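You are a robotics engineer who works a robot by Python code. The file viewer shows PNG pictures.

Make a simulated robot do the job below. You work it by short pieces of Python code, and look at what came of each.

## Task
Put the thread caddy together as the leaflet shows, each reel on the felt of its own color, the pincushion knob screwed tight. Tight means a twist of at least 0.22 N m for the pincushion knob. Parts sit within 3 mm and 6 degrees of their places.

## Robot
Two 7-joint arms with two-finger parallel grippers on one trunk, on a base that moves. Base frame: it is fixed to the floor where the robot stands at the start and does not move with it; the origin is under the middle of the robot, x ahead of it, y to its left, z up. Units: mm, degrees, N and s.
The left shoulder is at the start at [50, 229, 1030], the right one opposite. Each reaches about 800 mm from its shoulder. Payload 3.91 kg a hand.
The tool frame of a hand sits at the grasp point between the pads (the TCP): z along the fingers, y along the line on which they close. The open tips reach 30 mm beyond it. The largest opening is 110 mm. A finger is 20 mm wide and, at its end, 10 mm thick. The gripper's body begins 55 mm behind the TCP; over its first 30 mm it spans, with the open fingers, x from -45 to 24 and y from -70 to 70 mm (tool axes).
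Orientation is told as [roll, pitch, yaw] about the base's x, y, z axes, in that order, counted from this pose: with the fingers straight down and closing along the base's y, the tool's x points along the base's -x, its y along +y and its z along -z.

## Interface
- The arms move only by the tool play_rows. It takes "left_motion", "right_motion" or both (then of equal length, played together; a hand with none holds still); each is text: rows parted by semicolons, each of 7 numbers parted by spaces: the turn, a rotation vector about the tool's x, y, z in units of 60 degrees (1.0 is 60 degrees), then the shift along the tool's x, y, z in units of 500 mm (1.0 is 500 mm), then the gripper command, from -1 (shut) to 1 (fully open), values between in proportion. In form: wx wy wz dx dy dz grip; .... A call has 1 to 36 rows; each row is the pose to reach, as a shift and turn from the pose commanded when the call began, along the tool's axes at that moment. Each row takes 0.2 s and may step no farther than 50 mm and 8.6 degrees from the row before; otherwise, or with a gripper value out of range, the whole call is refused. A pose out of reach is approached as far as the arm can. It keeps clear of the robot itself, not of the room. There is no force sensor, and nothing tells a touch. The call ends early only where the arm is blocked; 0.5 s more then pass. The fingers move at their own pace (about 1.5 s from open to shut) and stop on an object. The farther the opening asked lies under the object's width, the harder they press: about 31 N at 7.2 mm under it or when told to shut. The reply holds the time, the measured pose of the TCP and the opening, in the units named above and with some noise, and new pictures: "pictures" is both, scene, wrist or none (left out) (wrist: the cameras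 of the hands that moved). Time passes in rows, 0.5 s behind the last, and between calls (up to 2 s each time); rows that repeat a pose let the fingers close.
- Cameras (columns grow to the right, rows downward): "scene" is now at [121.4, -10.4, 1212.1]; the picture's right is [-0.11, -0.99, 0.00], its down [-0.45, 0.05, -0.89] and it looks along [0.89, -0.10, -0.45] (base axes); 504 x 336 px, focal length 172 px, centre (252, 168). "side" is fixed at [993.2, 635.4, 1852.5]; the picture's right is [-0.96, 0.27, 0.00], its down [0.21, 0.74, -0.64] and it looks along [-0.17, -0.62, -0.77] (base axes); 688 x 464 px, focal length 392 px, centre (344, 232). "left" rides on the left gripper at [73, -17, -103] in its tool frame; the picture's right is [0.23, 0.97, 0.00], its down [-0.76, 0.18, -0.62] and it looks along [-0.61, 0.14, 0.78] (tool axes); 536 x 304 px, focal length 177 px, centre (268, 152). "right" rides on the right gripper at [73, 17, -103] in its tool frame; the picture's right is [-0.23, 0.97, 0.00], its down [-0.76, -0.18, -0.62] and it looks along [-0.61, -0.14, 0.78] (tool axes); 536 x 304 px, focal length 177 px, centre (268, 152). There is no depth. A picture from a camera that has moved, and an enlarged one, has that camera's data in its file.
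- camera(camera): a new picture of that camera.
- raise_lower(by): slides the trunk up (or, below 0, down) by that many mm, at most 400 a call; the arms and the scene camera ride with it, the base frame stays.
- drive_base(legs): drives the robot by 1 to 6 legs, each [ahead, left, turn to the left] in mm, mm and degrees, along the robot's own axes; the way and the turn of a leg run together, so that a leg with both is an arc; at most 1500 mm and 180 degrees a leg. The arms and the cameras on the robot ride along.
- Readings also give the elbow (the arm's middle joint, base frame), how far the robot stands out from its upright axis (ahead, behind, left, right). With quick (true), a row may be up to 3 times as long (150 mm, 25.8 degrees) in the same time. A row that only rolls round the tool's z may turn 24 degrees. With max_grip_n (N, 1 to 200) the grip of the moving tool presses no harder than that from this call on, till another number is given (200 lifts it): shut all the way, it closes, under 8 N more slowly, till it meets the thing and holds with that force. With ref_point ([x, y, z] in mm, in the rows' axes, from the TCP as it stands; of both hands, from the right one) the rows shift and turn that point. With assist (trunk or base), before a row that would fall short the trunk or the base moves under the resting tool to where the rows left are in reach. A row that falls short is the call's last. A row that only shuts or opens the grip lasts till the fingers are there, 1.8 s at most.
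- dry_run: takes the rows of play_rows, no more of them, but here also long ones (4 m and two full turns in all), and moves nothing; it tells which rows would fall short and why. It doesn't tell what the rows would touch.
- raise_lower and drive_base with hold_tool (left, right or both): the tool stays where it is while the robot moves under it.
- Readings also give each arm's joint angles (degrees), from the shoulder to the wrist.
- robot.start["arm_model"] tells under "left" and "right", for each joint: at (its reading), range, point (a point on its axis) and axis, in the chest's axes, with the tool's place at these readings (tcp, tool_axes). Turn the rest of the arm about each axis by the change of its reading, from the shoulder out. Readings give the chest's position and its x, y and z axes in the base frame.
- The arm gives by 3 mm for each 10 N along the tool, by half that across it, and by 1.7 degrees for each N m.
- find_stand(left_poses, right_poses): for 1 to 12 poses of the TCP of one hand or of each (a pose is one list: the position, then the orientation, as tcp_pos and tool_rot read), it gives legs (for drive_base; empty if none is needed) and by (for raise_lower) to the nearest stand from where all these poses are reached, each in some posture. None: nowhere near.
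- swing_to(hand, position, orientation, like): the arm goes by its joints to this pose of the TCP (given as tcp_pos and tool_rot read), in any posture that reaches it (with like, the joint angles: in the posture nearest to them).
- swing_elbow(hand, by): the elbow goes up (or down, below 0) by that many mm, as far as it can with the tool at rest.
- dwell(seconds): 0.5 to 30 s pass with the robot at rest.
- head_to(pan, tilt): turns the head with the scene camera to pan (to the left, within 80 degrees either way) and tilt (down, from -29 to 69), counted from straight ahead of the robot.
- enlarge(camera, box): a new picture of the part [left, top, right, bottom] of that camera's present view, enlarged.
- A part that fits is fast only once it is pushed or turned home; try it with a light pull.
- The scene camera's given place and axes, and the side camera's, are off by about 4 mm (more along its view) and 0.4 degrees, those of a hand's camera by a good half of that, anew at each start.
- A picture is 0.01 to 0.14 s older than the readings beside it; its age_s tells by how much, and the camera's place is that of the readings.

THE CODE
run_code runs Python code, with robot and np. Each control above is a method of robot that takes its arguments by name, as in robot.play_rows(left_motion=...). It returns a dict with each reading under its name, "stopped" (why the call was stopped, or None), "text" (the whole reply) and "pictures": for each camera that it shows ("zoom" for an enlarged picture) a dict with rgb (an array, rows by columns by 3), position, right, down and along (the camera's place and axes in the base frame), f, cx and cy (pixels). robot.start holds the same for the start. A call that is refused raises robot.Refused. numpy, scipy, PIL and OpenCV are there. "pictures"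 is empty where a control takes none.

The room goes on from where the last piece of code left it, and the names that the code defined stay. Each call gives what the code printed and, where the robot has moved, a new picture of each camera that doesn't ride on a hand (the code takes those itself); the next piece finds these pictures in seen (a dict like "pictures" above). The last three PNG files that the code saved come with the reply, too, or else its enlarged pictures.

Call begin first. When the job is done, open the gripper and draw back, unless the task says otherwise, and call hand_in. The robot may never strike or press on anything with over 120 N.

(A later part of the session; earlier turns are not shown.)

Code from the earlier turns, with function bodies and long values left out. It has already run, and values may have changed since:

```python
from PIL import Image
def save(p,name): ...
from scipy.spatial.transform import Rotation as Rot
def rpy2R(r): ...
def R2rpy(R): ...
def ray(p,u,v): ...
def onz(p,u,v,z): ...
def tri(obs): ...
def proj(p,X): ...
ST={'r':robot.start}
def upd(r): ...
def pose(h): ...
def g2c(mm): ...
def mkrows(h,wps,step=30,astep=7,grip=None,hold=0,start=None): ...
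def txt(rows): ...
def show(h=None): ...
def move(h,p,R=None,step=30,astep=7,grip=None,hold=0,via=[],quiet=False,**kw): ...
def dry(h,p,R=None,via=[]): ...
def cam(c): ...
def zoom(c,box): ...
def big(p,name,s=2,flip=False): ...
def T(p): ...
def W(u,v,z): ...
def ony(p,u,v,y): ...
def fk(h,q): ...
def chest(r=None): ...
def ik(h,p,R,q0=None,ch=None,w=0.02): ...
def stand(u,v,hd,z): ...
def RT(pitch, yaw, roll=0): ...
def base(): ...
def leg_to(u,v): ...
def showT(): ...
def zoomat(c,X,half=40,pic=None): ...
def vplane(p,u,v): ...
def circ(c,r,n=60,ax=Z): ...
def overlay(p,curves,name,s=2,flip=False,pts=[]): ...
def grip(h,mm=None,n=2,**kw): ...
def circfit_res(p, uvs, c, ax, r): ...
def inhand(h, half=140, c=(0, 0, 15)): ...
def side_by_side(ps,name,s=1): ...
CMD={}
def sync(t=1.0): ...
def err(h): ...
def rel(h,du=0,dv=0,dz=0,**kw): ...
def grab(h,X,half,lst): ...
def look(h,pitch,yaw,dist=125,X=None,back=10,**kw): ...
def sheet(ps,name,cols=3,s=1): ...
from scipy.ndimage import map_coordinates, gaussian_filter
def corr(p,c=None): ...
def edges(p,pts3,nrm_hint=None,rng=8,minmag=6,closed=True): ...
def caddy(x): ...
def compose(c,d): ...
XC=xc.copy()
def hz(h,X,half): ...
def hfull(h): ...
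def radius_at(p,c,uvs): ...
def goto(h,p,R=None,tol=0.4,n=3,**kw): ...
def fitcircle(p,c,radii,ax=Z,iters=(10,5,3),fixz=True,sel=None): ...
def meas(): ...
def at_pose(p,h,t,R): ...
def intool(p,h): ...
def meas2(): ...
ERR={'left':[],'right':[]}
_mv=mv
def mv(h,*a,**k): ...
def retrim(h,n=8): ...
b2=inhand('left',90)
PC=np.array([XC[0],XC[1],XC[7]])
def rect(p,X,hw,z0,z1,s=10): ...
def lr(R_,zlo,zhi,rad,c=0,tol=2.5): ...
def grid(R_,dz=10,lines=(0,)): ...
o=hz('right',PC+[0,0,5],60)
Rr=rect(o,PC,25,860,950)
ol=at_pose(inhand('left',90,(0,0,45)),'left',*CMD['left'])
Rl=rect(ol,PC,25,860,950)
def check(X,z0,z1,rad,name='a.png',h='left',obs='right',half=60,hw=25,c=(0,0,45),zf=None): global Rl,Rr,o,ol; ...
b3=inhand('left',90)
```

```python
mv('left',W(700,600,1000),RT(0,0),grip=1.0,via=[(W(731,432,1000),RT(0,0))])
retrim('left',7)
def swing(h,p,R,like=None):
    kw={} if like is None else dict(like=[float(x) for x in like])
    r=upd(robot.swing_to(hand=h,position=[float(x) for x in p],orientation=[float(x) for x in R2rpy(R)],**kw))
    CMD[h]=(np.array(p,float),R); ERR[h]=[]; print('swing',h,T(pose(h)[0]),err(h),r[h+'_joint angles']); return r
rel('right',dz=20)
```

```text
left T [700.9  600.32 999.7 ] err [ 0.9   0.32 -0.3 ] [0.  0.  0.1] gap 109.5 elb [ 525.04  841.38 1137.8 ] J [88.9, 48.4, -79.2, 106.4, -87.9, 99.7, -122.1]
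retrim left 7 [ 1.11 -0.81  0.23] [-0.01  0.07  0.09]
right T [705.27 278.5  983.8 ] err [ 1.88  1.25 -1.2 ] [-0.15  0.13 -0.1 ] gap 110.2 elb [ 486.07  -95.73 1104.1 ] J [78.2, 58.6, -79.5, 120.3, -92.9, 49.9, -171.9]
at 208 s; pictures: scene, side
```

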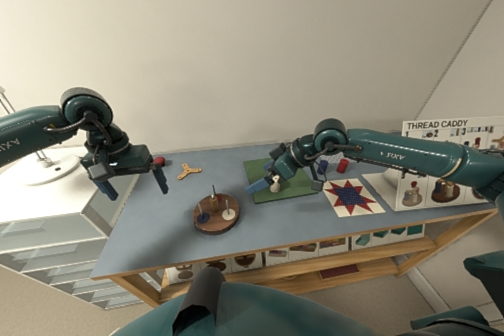

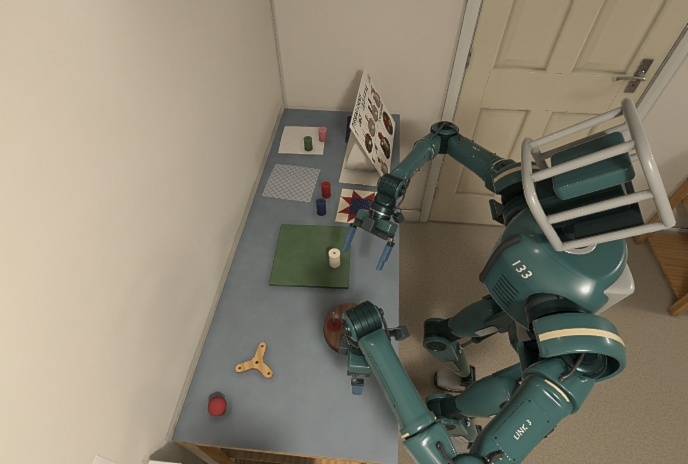

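```python
ERR['right']=[]
CR0=W(801,208,866.5)
RV=[]
for yaw,d,pitch in [(20,100,-25),(-30,85,0),(0,80,0),(30,70,0),(20,55,0)]:
    look('right',pitch,yaw,d,X=CR0,back=0); RV.append((inhand('right',80,(0,0,d+10)),CMD['right']))
e=np.mean(ERR['right'],0); print(T(e[:3]),T(e[3:]))
def fixpose(cm,e): return cm[0]+e[:3],Rot.from_rotvec(np.radians(e[3:])).as_matrix()@cm[1]
RVc=[at_pose(p,'right',*fixpose(cm,e)) for p,cm in RV]; retrim('right')
def darkhole(p,X,rad=25):
    uv=proj(p,X); g=gaussian_filter(p['rgb'].astype(float).mean(2),3)
    yy,xx=np.mgrid[:g.shape[0],:g.shape[1]]; g2=np.where((xx-uv[0])**2+(yy-uv[1])**2<rad**2,g,1e9)
    j=np.unravel_index(np.argmin(g2),g.shape); return j[1]+.5,j[0]+.5
cs=[]
for p in RVc:
    c,m=fitcircle(p,onz(p,*darkhole(p,CR0),CR0[2]),[18,3.6],iters=(8,5,3)); cs.append(c); print(T(c),m)
CRT,e=tri([(p,*proj(p,c)) for p,c in zip(RVc,cs)]); print(T(CRT),e)
overlay(RVc[-1],[circ(cs[-1],18),circ(cs[-1],3.6),circ(cs[-1]-[0,0,56],18)],'a.png')
```

```text
[ 0.94  0.21 -0.61] [-0.1   0.39 -0.14]
retrim right 5 [ 0.94  0.21 -0.61] [-0.1   0.39 -0.14]
[800.84 208.63 866.5 ] 0.532438997366726
[800.94 208.52 866.5 ] 0.5357825251493413
[800.99 207.53 866.5 ] 0.5574427333991239
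[800.96 208.46 866.5 ] 0.6394948145328659
[801.4  208.31 866.5 ] 0.8960893941546327
[800.91 208.29 866.74] [0.39, 0.29, 0.73, 0.15, 0.34]
at 215 s; pictures: scene, side, a.png
```

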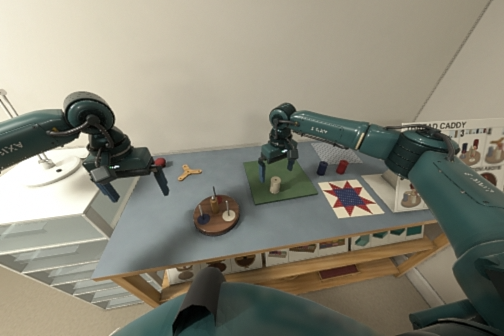

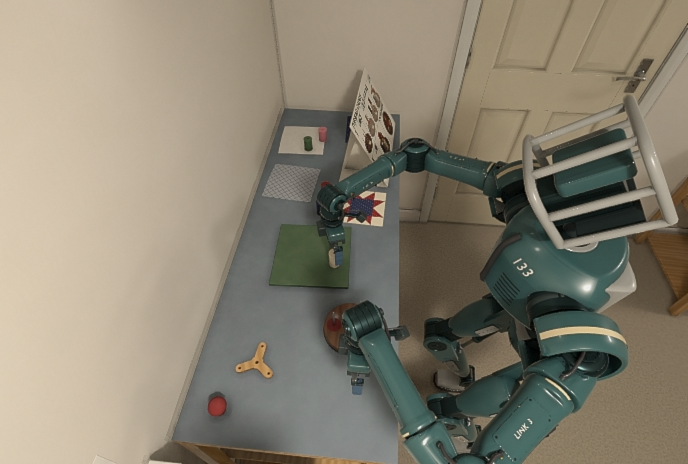

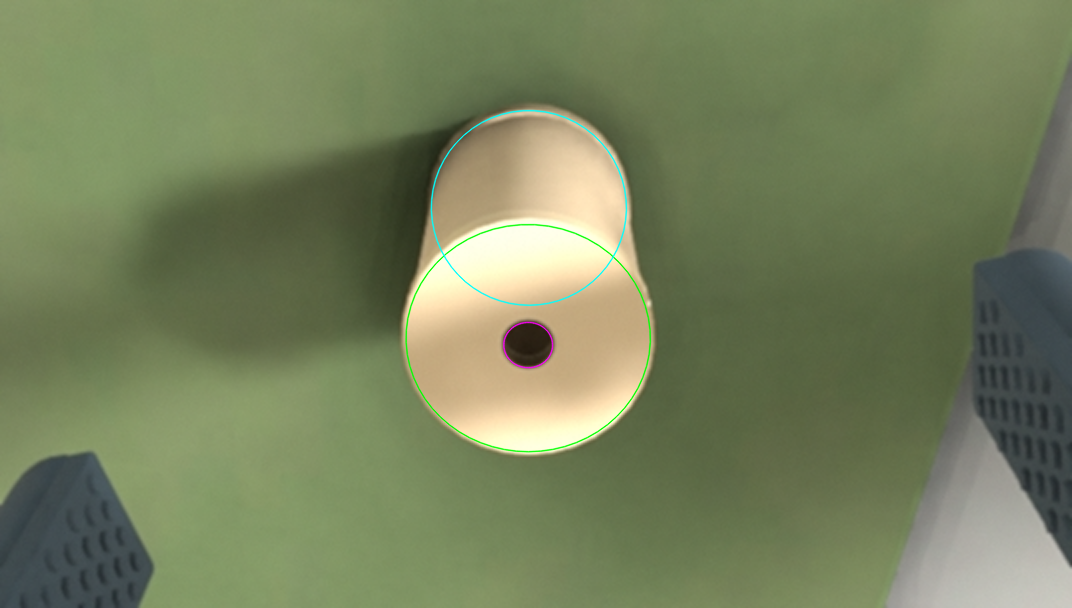

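```python
CRT=np.r_[CRT[:2],866.7]
mv('right',CRT+[0,0,45],RT(0,20),grip=g2c(56),hold=3)
mv('right',CRT+[0,0,-6],RT(0,20),step=8)
b0=inhand('right',100)
grip('right',None,n=3,max_grip_n=20)
b1=inhand('right',100)
rel('right',dz=6,step=3,hold=3)
r=upd(robot.dwell(seconds=2)); print(r['right_finger_gap'])
b2=inhand('right',100)
sheet([b0,b1,b2],'a.png',cols=2,s=1.5)
```

```text
right T [799.16 209.01 910.7 ] err [-1.75  0.72 -1.  ] [-0.03 -0.22 -0.  ] gap 66.7 elb [ 576.35    8.2  1105.4 ] J [81.7, 33.6, -85.0, 79.3, -97.1, 89.1, -154.2]
right T [799.6  208.43 860.1 ] err [-1.31  0.14 -0.6 ] [-0.06 -0.13 -0.  ] gap 56.1 elb [ 573.58   14.1  1086.6 ] J [77.2, 32.6, -86.9, 77.0, -100.0, 83.8, -155.1]
right gap 34.0 T [801.63 208.99 859.5 ] [-0.1 -0.2 20. ]
right T [800.88 209.56 866.2 ] err [-0.03  1.27 -0.5 ] [-0.03 -0.22 -0.  ] gap 34.0 elb [ 575.03   12.51 1086.8 ] J [77.7, 32.8, -86.6, 77.5, -99.6, 84.5, -154.9]
34.0
at 223 s; pictures: scene, side, a.png
```

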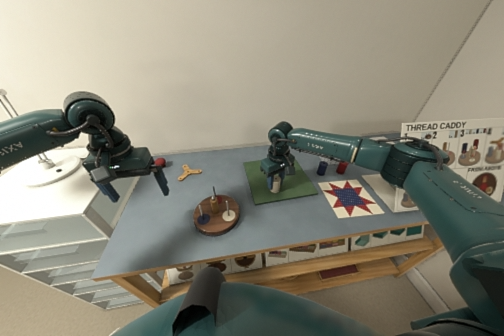

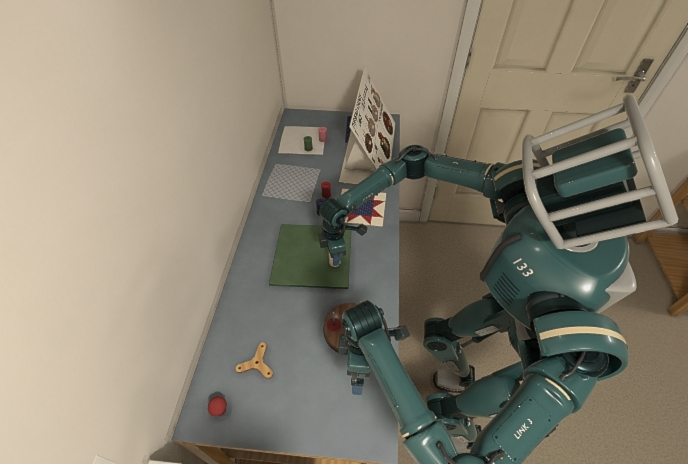

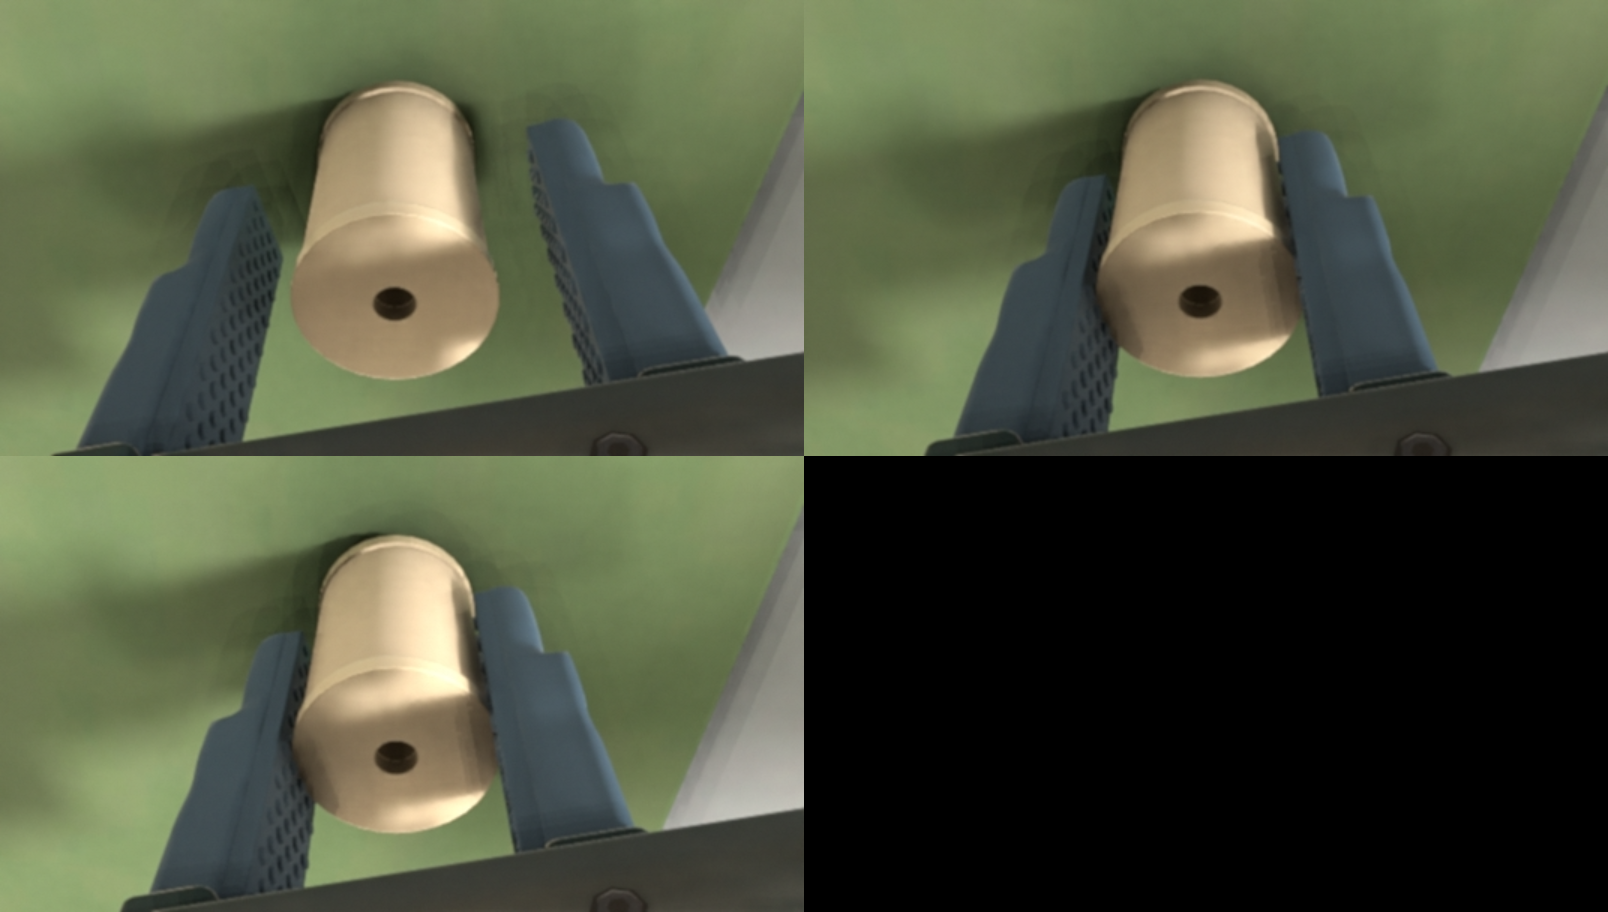

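```python
PINS=caddy(XC); PINS[:,2]=895.5; print([T(p) for p in PINS])
def ok(h,p,R,via=[]):
    rows=mkrows(h,list(via)+[(p,R)],45,8,start=CMD[h])
    t=robot.dry_run(**{h+'_motion':txt(rows)})['text']
    if 'every row is in reach' not in t: print(t); return False
    return True
Ro=RT(-50,-50); po=W(620,520,965)
if ok('left',po,Ro): mv('left',po,Ro)
mv('right',np.r_[PINS[0,:2],968],RT(0,35),via=[(np.r_[CRT[:2],930],RT(0,20)),(W(760,290,968),RT(0,28))],step=15,astep=3)
mv('right',np.r_[PINS[0,:2],951],RT(0,35),step=6)
check(PINS[0],855,940,18.5,h='right',obs='left',hw=28)
b3=inhand('right',100); sheet([b2,b3],'b.png',cols=2)
```

```text
[array([707.47, 390.74, 895.5 ]), array([707.56, 473.47, 895.5 ]), array([779.16, 432.03, 895.5 ])]
left T [619.07 519.49 963.2 ] err [-0.93 -0.51 -1.8 ] [ 0.4  -0.17 -0.14] gap 109.5 elb [ 413.1   907.12 1102.7 ] J [66.0, 71.7, -80.3, 143.9, -129.4, 43.2, -147.8]
right T [708.22 391.83 966.3 ] err [ 0.75  1.09 -1.7 ] [ 0.06 -0.08  0.1 ] gap 34.0 elb [ 613.1   104.64 1129.3 ] J [86.6, 14.0, -83.5, 89.6, -93.4, 95.6, -139.6]
right T [707.63 391.39 951.4 ] err [0.16 0.66 0.4 ] [0.08 0.06 0.1 ] gap 34.0 elb [ 610.75  108.02 1118.8 ] J [85.1, 14.2, -84.6, 89.9, -94.8, 94.1, -139.5]
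at 231 s; pictures: scene, side, a.png, b.png
```

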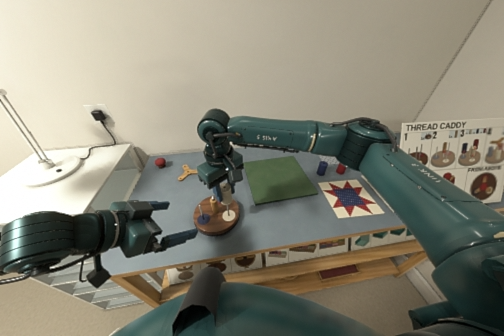

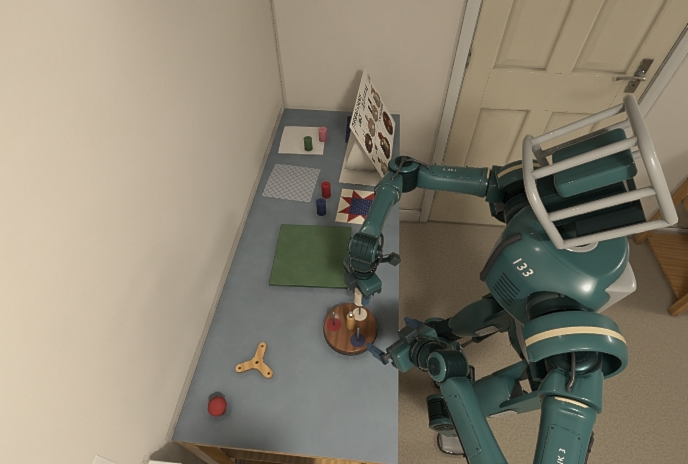

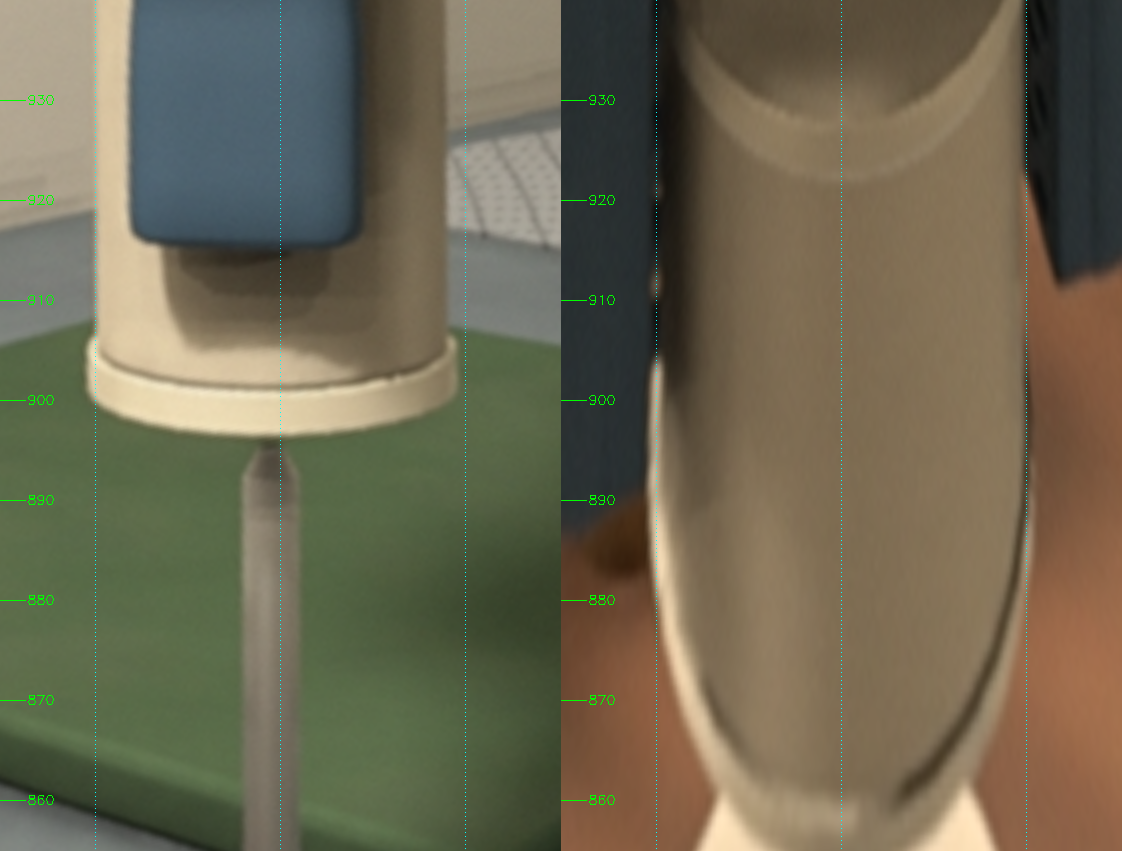

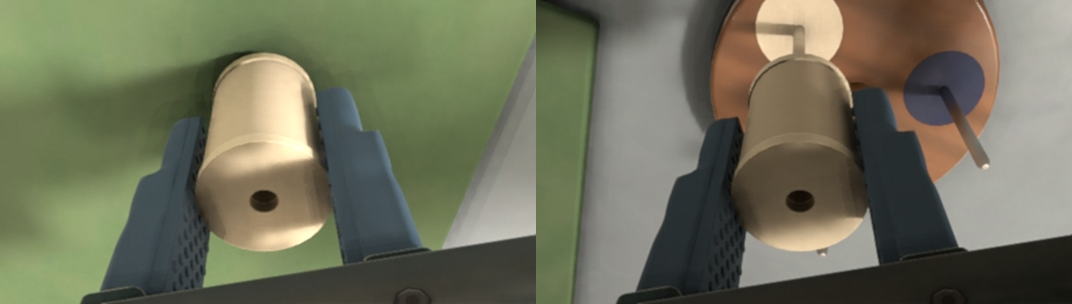

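```python
Rl=rect(ol,PINS[0],28,815,940)
print('own view: pin',lr(Rl,832,848,2.8),'reel',lr(Rl,886,894,18.8))
d=lr(Rl,832,848,2.8)[0]-lr(Rl,886,894,18.8)[0]
if abs(d)<1.5:
    mv('right',CMD['right'][0]+Rl['rt']*d*0.7+[0,0,-14],step=2)
check(PINS[0],825,940,18.5,h='right',obs='left',hw=28,half=70)
b3=inhand('right',100); sheet([b2,b3],'b.png',cols=2)
```

```text
own view: pin [0.7 5.6] reel [-0.3 37.8]
right T [707.06 390.64 935.4 ] err [-0.67  0.56 -1.6 ] [ 0.14 -0.02  0.1 ] gap 34.0 elb [ 611.71  104.64 1113.2 ] J [83.9, 14.4, -85.6, 90.0, -96.0, 92.8, -139.6]
at 233 s; pictures: scene, side, a.png, b.png
```

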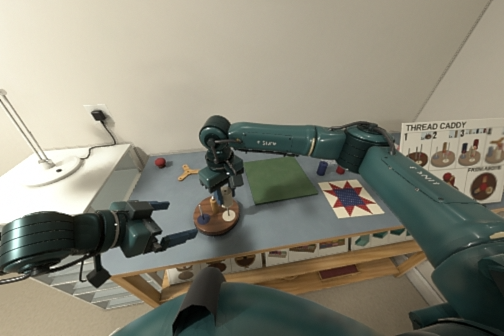

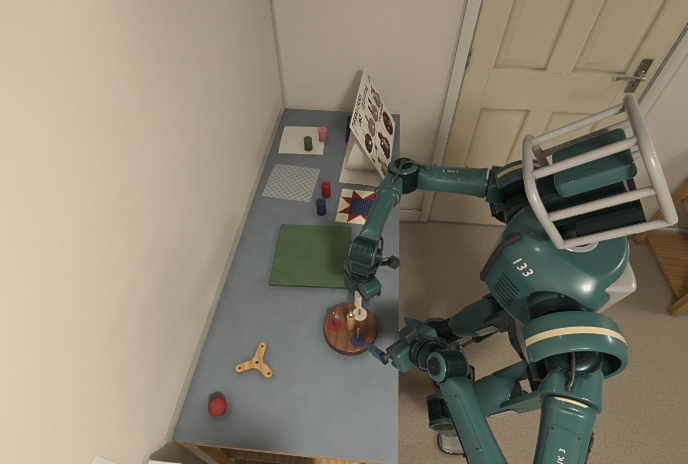

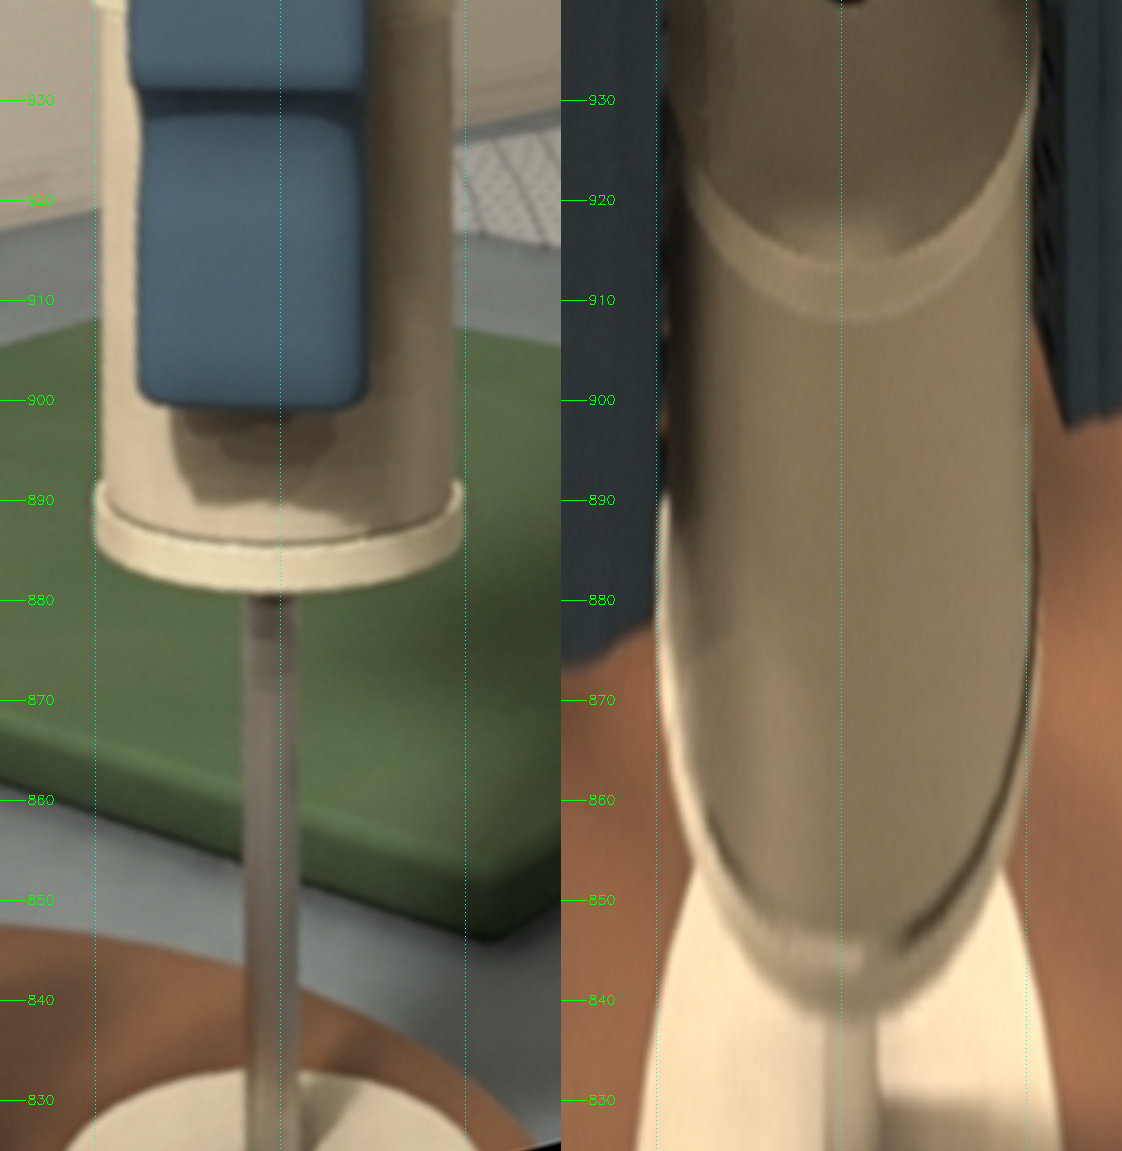

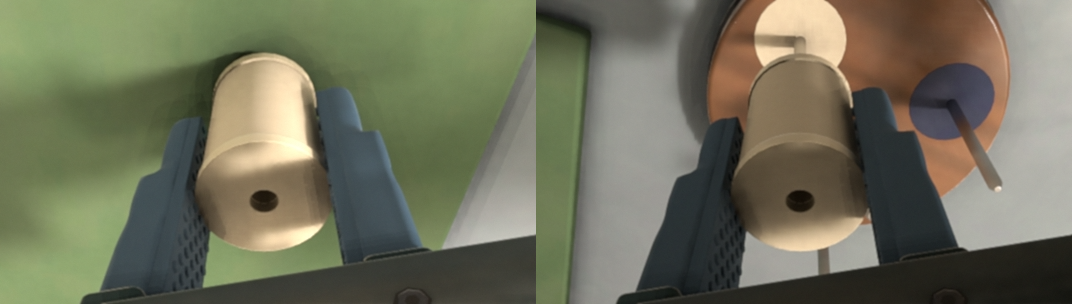

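```python
mv('right',CMD['right'][0]-Rr['rt']*0.5+[0,0,-30],step=4)
assert err('right')[0][2]<3
rel('right',dz=-30,step=4)
assert err('right')[0][2]<3
rel('right',dz=-4.5,step=1.2,hold=2)
b3=inhand('right',100)
grip('right',48,n=3)
rel('right',dz=90,step=12)
check(PINS[0],805,915,18.5,h='right',obs='left',hw=28,half=70)
sheet([b2,b3],'b.png',cols=2)
```

```text
right T [707.78 391.56 906.1 ] err [-0.33  1.15 -0.9 ] [ 0.14 -0.02  0.1 ] gap 34.0 elb [ 611.39  106.88 1098.5 ] J [81.2, 14.3, -87.7, 89.2, -98.6, 89.9, -140.1]
right T [706.68 390.82 875.4 ] err [-1.44  0.41 -1.6 ] [ 0.14 -0.02  0.1 ] gap 34.0 elb [ 607.55  106.59 1086.4 ] J [78.6, 14.1, -89.7, 88.2, -101.0, 87.2, -140.5]
right T [707.87 391.06 872.2 ] err [-0.25  0.65 -0.3 ] [ 0.06 -0.08  0.2 ] gap 34.0 elb [ 605.26  106.69 1084.7 ] J [78.3, 13.9, -89.9, 87.7, -101.3, 86.7, -140.8]
right gap 48.3 T [708.26 391.42 871.9 ] [ 0.  -0.1 35.2]
right T [707.37 390.97 962.7 ] err [-0.75  0.56  0.2 ] [ 0.06 -0.08  0.3 ] gap 48.3 elb [ 611.06  105.79 1124.5 ] J [86.3, 14.4, -84.1, 90.1, -93.6, 94.8, -139.6]
at 242 s; pictures: scene, side, a.png, b.png
```

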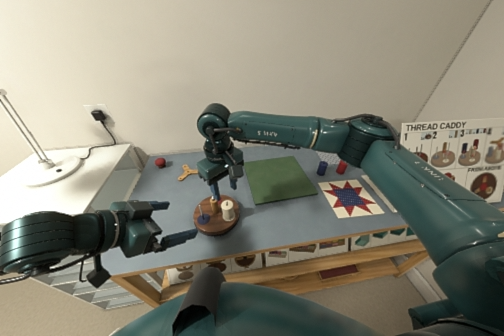

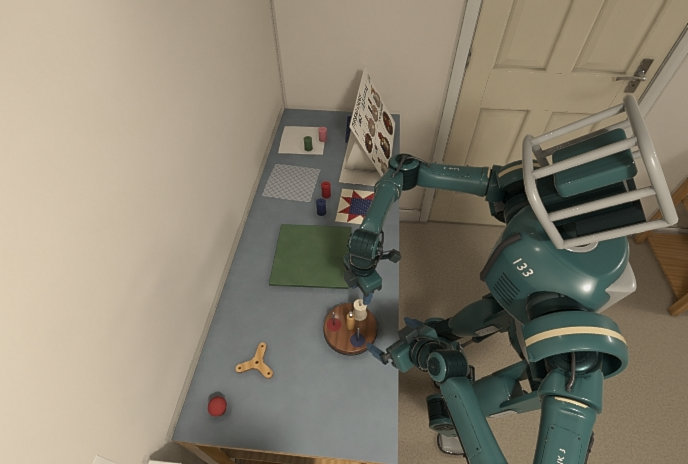

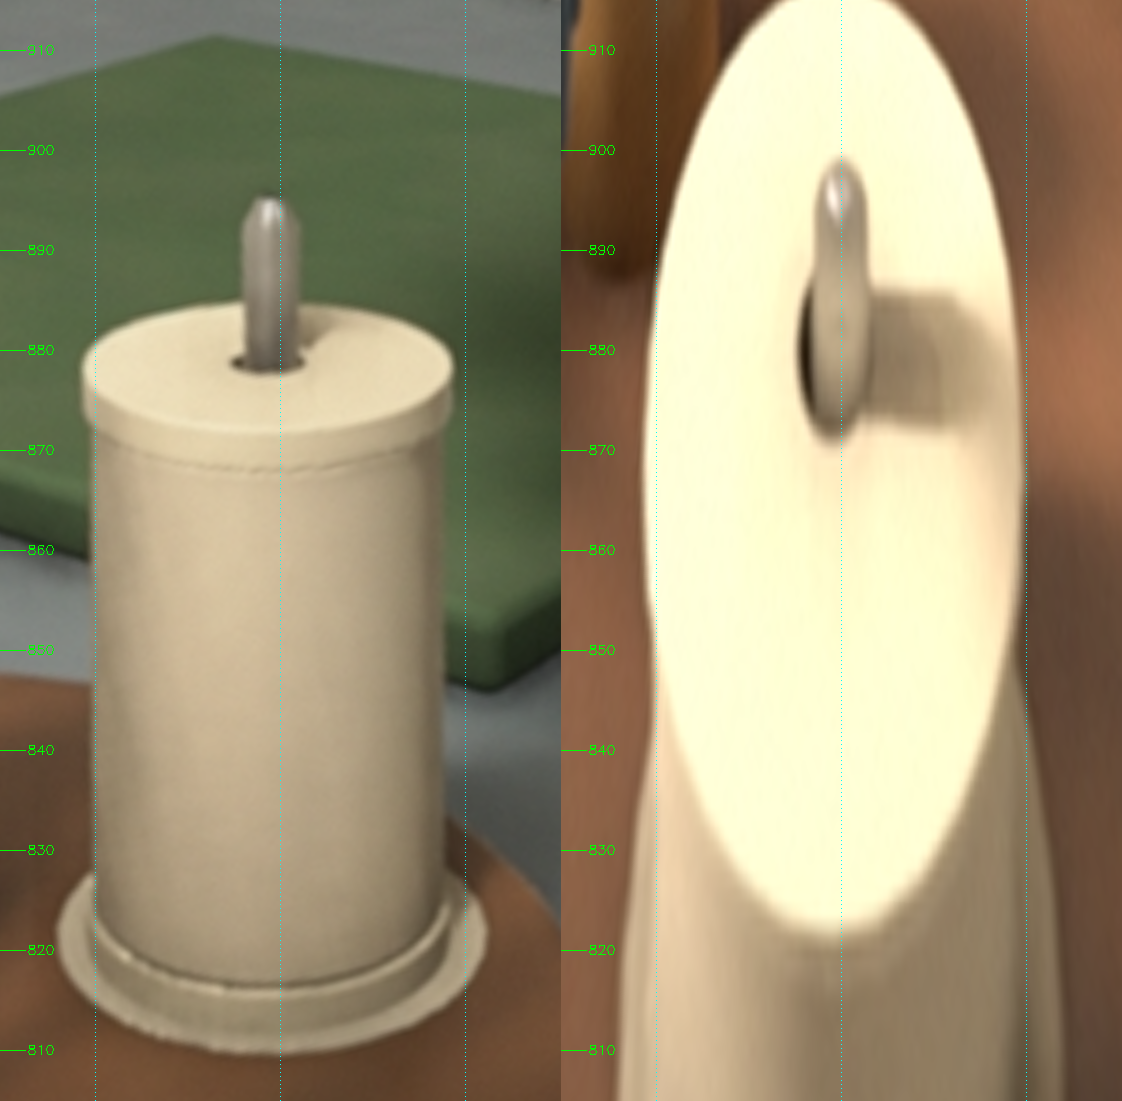

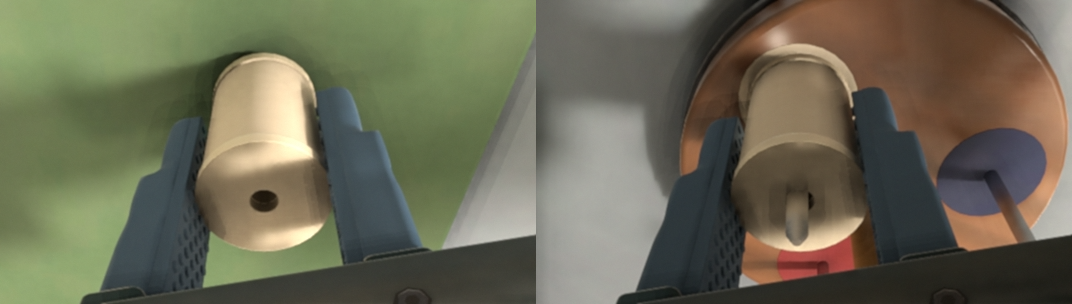

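```python
mv('right',W(700,330,1020),RT(0,10),via=[(W(708,390,1020),RT(0,30))],grip=1.0)
mv('left',W(640,580,1030),RT(-25,-30))
r=upd(robot.drive_base(legs=[leg_to(230,320),[0,0,22]])); showT()
sync(1.0); ERR={'left':[],'right':[]}
BL0=W(874,-20,856); RD0=W(867,-110,856)
RV=[]
mv('right',W(820,100,1000),RT(0,20))
for yaw,d,pitch in [(10,130,-20),(-30,130,0),(20,110,0)]:
    look('right',pitch,yaw,d,X=(BL0+RD0)/2,back=0); RV.append((inhand('right',130,(0,0,d+10)),CMD['right']))
print(ST['r']['right_elbow'],T(np.array(ST['r']['right_elbow'])))
sheet([p for p,c in RV],'a.png',cols=2,s=1.5)
```

```text
right T [ 700.18  329.62 1020.5 ] err [ 0.18 -0.38  0.5 ] [-0.18 -0.13  0.2 ] gap 109.8 elb [ 600.23   51.5  1151.  ] J [91.0, 24.4, -79.5, 98.1, -87.7, 100.8, -116.0]
left T [ 639.36  579.3  1031.  ] err [-0.64 -0.7   1.  ] [ 0.03 -0.13  0.14] gap 109.5 elb [ 458.77  892.48 1139.2 ] J [85.8, 64.3, -71.8, 135.4, -97.5, 82.3, -139.1]
baseT [232.67 316.23   0.  ] 22.1 chest z 1144.4 stands [488.0, 295.0, 562.0, 401.0]
left tcpT [ 516.13  633.36 1028.6 ] rot [  0.1 -25.3  -8.4] elbowT [ 229.22  857.27 1141.4 ] J [85.8, 64.4, -71.9, 135.5, -97.6, 82.2, -139.0] gap 109.5
right tcpT [ 664.    424.03 1019.6 ] rot [-0.2  0.  31.9] elbowT [ 672.92  129.07 1154.  ] J [91.0, 24.5, -79.5, 98.1, -87.7, 100.8, -116.0] gap 109.8
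right T [821.11 100.54 999.3 ] err [ 1.11  0.54 -0.7 ] [ 0.44 -0.05  0.1 ] gap 109.8 elb [ 592.25  -86.31 1140.  ] J [84.7, 68.4, -75.0, 89.8, -91.7, 99.9, -157.1]
[498.7, -302.2, 1132.3] [ 573.51 -105.41 1132.3 ]
at 258 s; pictures: scene, side, a.png
```

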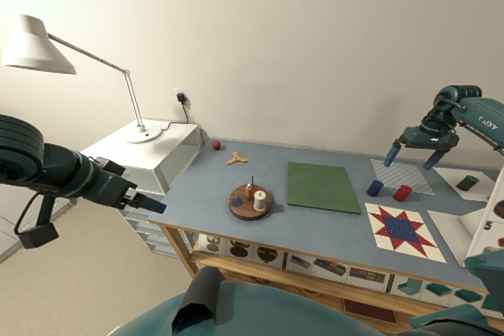

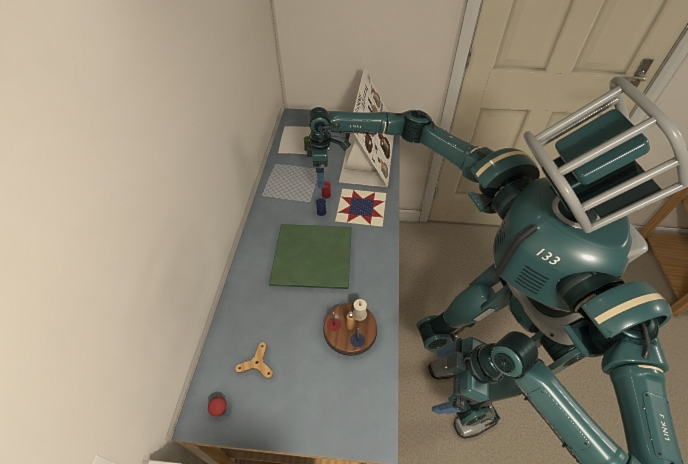

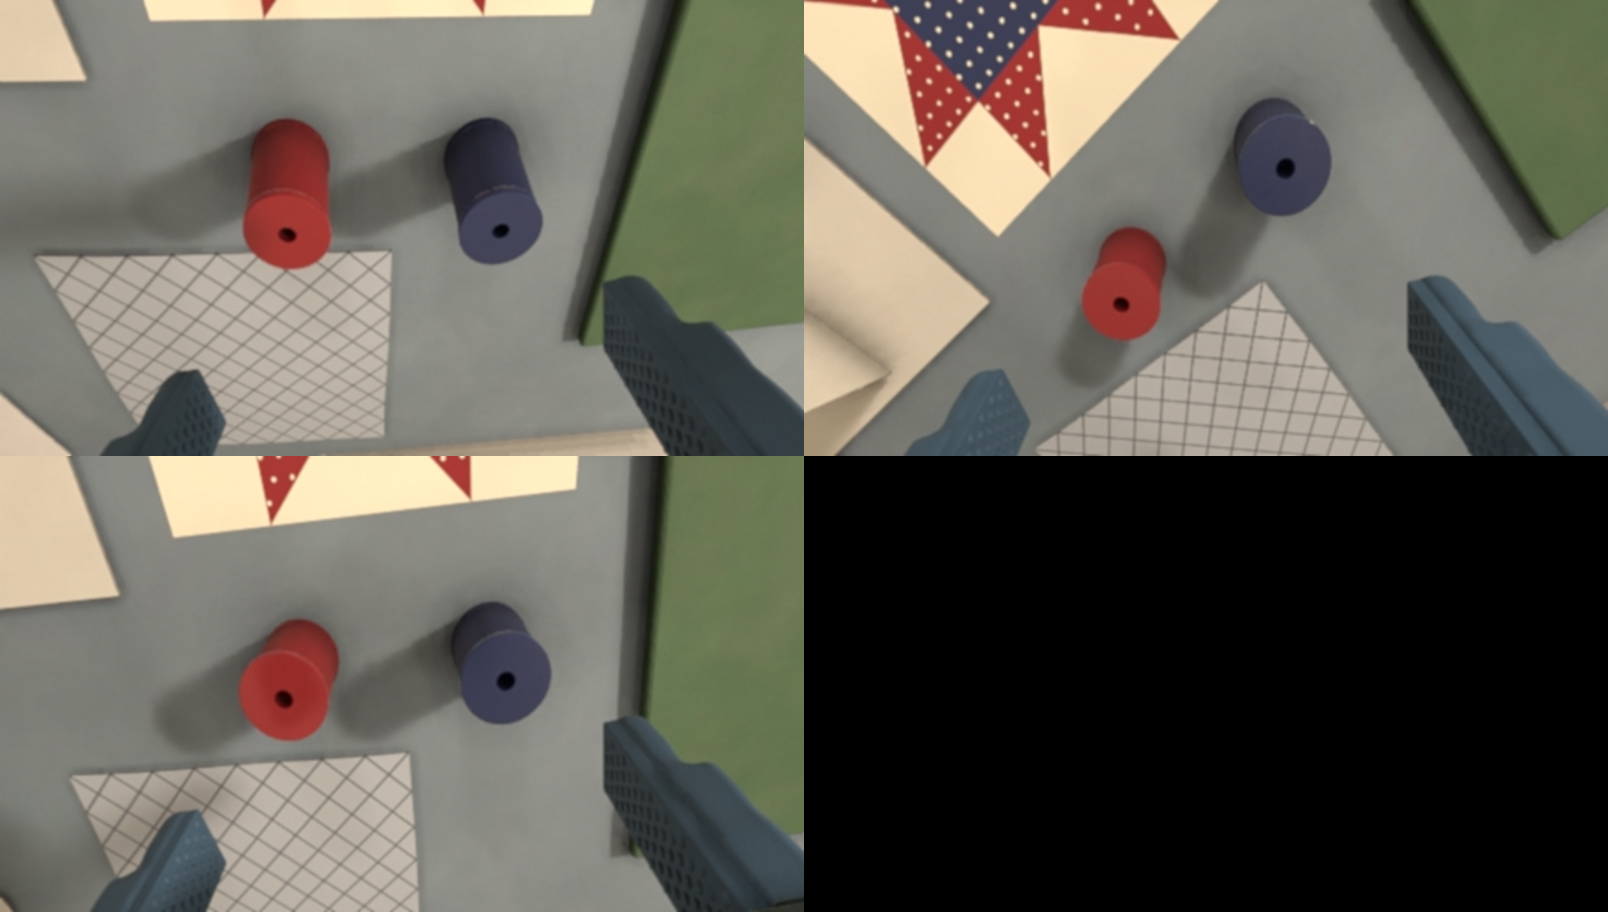

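```python
e=np.mean(ERR['right'],0); RVc=[at_pose(p,'right',*fixpose(cm,e)) for p,cm in RV]; retrim('right')
BLT,e1=tri([(RVc[0],501/1.5,230.5/1.5),(RVc[1],(1286-804)/1.5,168/1.5),(RVc[2],506/1.5,(681-456)/1.5)]); print(T(BLT),e1)
RDT,e1=tri([(RVc[0],287.5/1.5,234.5/1.5),(RVc[1],(1121.5-804)/1.5,304/1.5),(RVc[2],284/1.5,(699-456)/1.5)]); print(T(RDT),e1)
print('stand foot corner',T(tri([(RVc[0],87/1.5,80/1.5),(RVc[1],(990-804)/1.5,301/1.5),(RVc[2],119/1.5,(595-456)/1.5)])[0]))
mv('right',W(850,60,1000),RT(0,0))
r=upd(robot.head_to(pan=-60,tilt=30)); 
LC=W(803,-180,1055)
sA=zoomat('scene',LC,84); sB=zoomat('side',LC,80)
overlay(sA,[],'a.png',pts=[LC]); overlay(sB,[],'b.png',s=1.5,pts=[LC])
```

```text
retrim right 4 [ 0.46 -0.46  2.53] [ 0.17 -0.13 -4.01]
[869.62 -22.95 859.85] [2.71, 5.99, 7.82]
[ 868.67 -113.54  852.01] [3.35, 4.05, 7.15]
stand foot corner [ 828.95 -187.63  801.69]
resync right (array([24.91,  2.56,  5.5 ]), array([ -0.22,  -0.18, -11.9 ]))
right T [ 874.91   62.56 1005.5 ] err [24.91  2.56  5.5 ] [ -0.22  -0.18 -11.9 ] gap 109.8 elb [ 610.15  -63.04 1129.4 ] J [82.5, 62.6, -68.6, 71.7, -98.4, 102.9, -138.6]
at 261 s; pictures: scene, side, a.png, b.png
```

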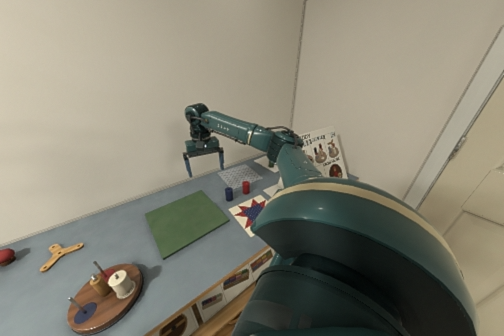

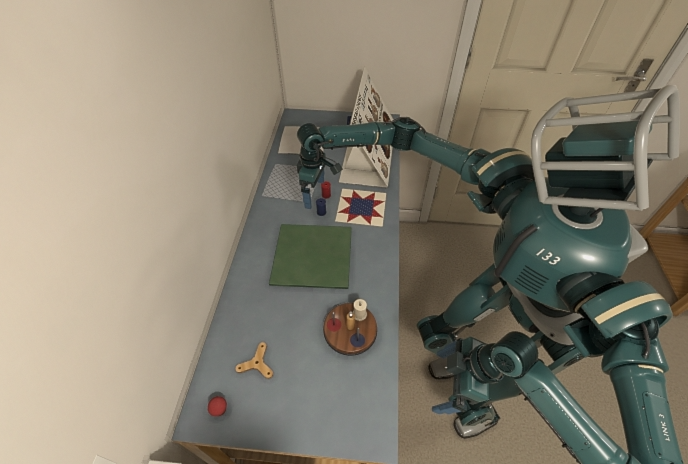

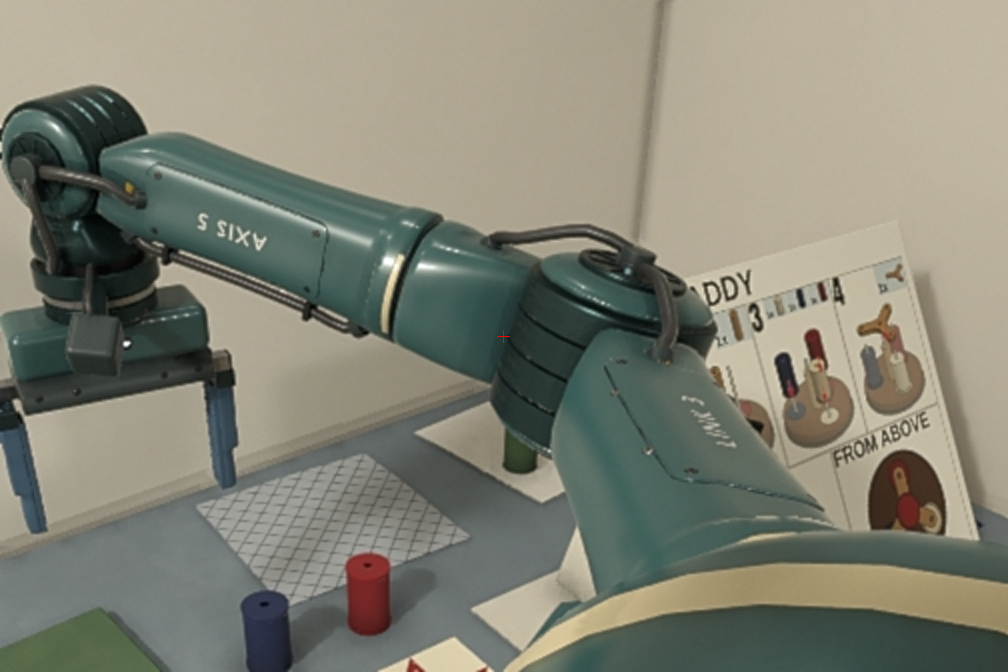

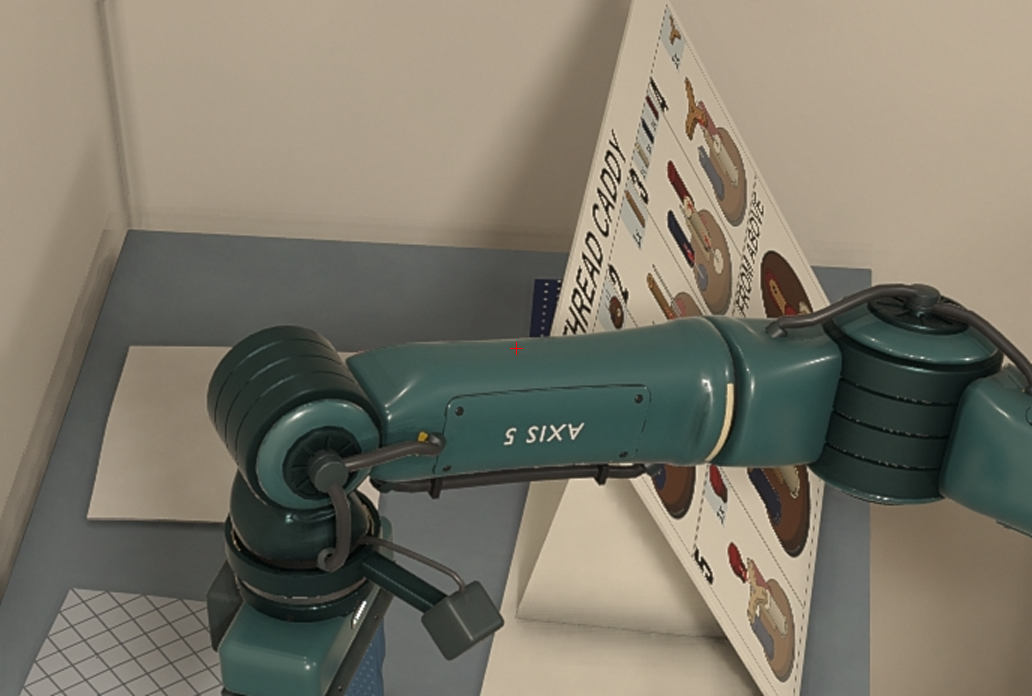

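```python
def mv(h,p,R=None,via=[],**k):
    R=CMD[h][1] if R is None else R
    if not ok(h,p,R,via): raise RuntimeError('not in reach')
    r=_mv(h,p,R,via=via,**k); pm,Rm=pose(h);pc,Rc=CMD[h]
    e=np.r_[pm-pc,np.degrees(Rot.from_matrix(Rm@Rc.T).as_rotvec())]
    if 'short' in r['text'] or np.linalg.norm(e[3:])>2.5 or r['stopped']:
        print('!!',r['text'][:400],e); CMD[h]=pose(h); ERR[h]=[]; raise RuntimeError('fell short')
    ERR[h].append(e); return r
sync(0.5); ERR={'left':[],'right':[]}
mv('right',W(800,250,1000),RT(0,0))
r=upd(robot.head_to(pan=-65,tilt=30))
sA=zoomat('scene',LC,70); sB=zoomat('side',LC,80)
overlay(sA,[],'a.png',pts=[LC]); overlay(sB,[],'b.png',s=1.5,pts=[LC])
```

```text
right T [ 800.87  250.42 1000.  ] err [0.87 0.42 0.  ] [ 0.1  0.4 -0.2] gap 109.8 elb [ 647.04    1.78 1118.  ] J [80.9, 48.5, -68.8, 90.6, -95.7, 104.6, -117.5]
at 265 s; pictures: scene, side, a.png, b.png
```

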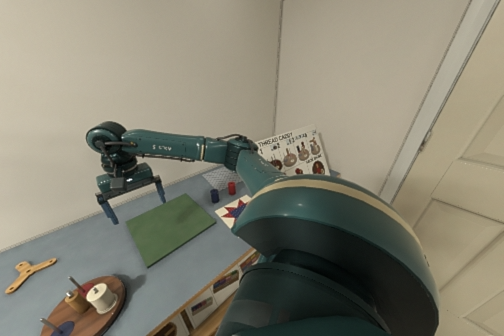

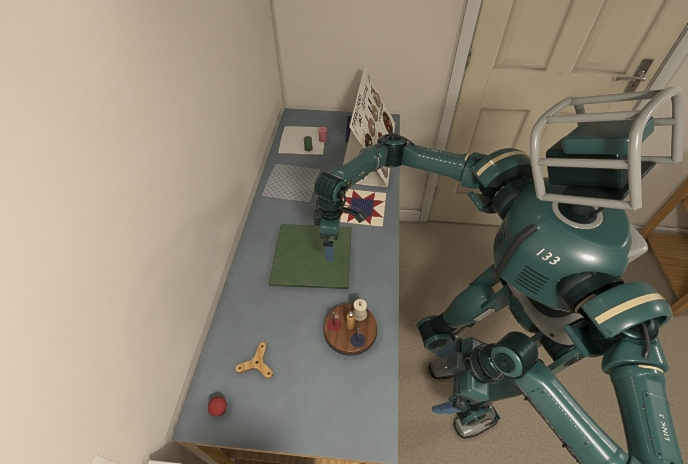

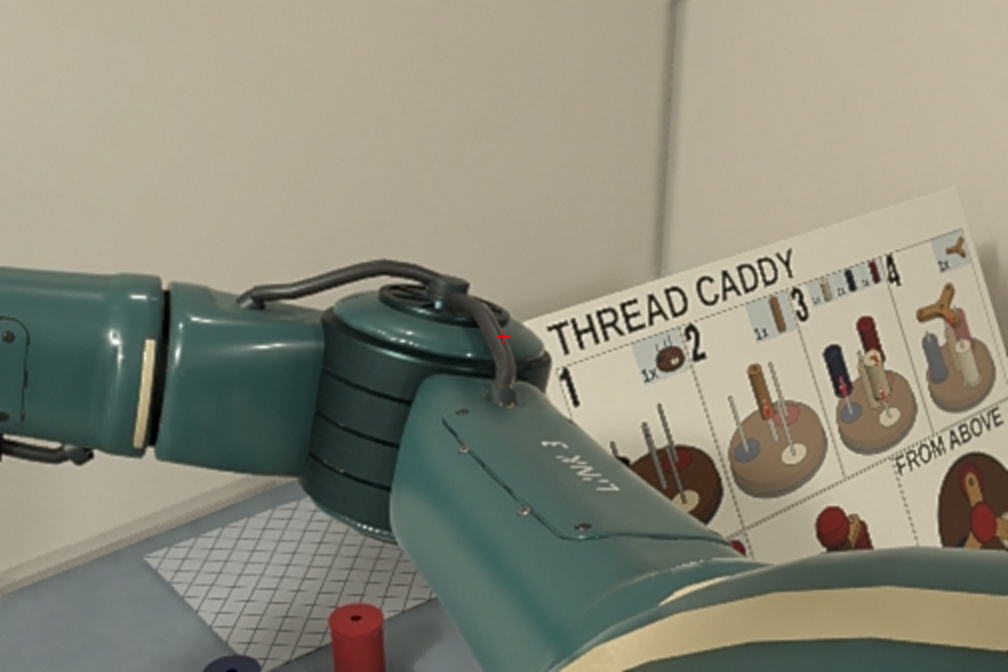

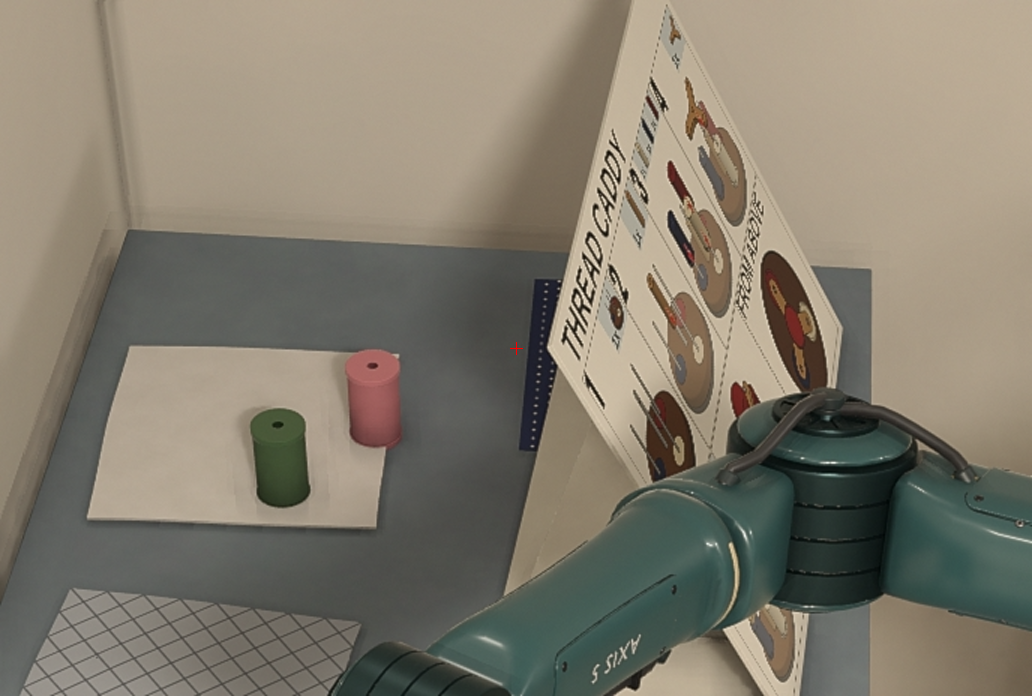

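```python
print(T(tri([(sA,520/2,324/2),(sB,548/1.5,346/1.5)])[0]))
def locate_reel(X0,views,h='right'):
    RV=[]
    for yaw,d in views:
        look(h,0,yaw,d,X=X0,back=0); RV.append((inhand(h,80,(0,0,d+10)),CMD[h]))
    e=np.mean(ERR[h],0); RVc=[at_pose(p,h,*fixpose(cm,e)) for p,cm in RV]; retrim(h,20)
    cs=[]
    for p in RVc:
        c,m=fitcircle(p,onz(p,*darkhole(p,X0,30),X0[2]),[18.5,3.75],iters=(8,5,3)); cs.append(c); print(T(c),round(m,2))
    X,e=tri([(p,*proj(p,c)) for p,c in zip(RVc,cs)]); print('tri',T(X),e)
    overlay(RVc[-1],[circ(cs[-1],18.5),circ(cs[-1],3.75),circ(cs[-1]-[0,0,56],18.5)],'a.png')
    return np.mean(cs,0)
mv('right',W(860,0,980),RT(0,-10))
BLT=locate_reel(W(871,-22,856),[(-10,95),(-90,85),(-50,70),(-30,55)])
showT()
```

```text
[ 785.21 -173.21 1066.25]
right T [859.04  -0.16 980.7 ] err [-0.96 -0.16  0.7 ] [ 0.37  0.34 -0.3 ] gap 109.8 elb [ 577.77  -98.88 1126.4 ] J [76.1, 71.2, -65.9, 73.7, -96.9, 99.3, -146.7]
retrim right 6 [-0.61 -0.01 -0.27] [ 0.29  0.3  -0.17]
[872.06 -22.94 856.  ] 0.37
[873.85 -22.15 856.  ] 0.24
[874.49 -21.97 856.  ] 0.29
[873.95 -21.43 856.  ] 0.33
tri [874.11 -22.84 853.65] [1.25, 0.48, 0.87, 0.95]
baseT [232.63 316.33   0.  ] 22.1 chest z 1145.8 stands [526.0, 295.0, 562.0, 608.0]
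left tcpT [ 515.89  633.7  1028.7 ] rot [  0.1 -25.3  -8.2] elbowT [ 231.85  857.09 1141.5 ] J [85.7, 64.4, -72.0, 135.5, -97.8, 82.1, -139.0] gap 109.5
right tcpT [869.77 -23.04 911.3 ] rot [  0.2   0.3 -29.9] elbowT [ 579.26  -96.6  1110.  ] J [68.6, 70.3, -68.0, 67.6, -96.8, 88.9, -132.1] gap 109.8
at 274 s; pictures: scene, side, a.png
```

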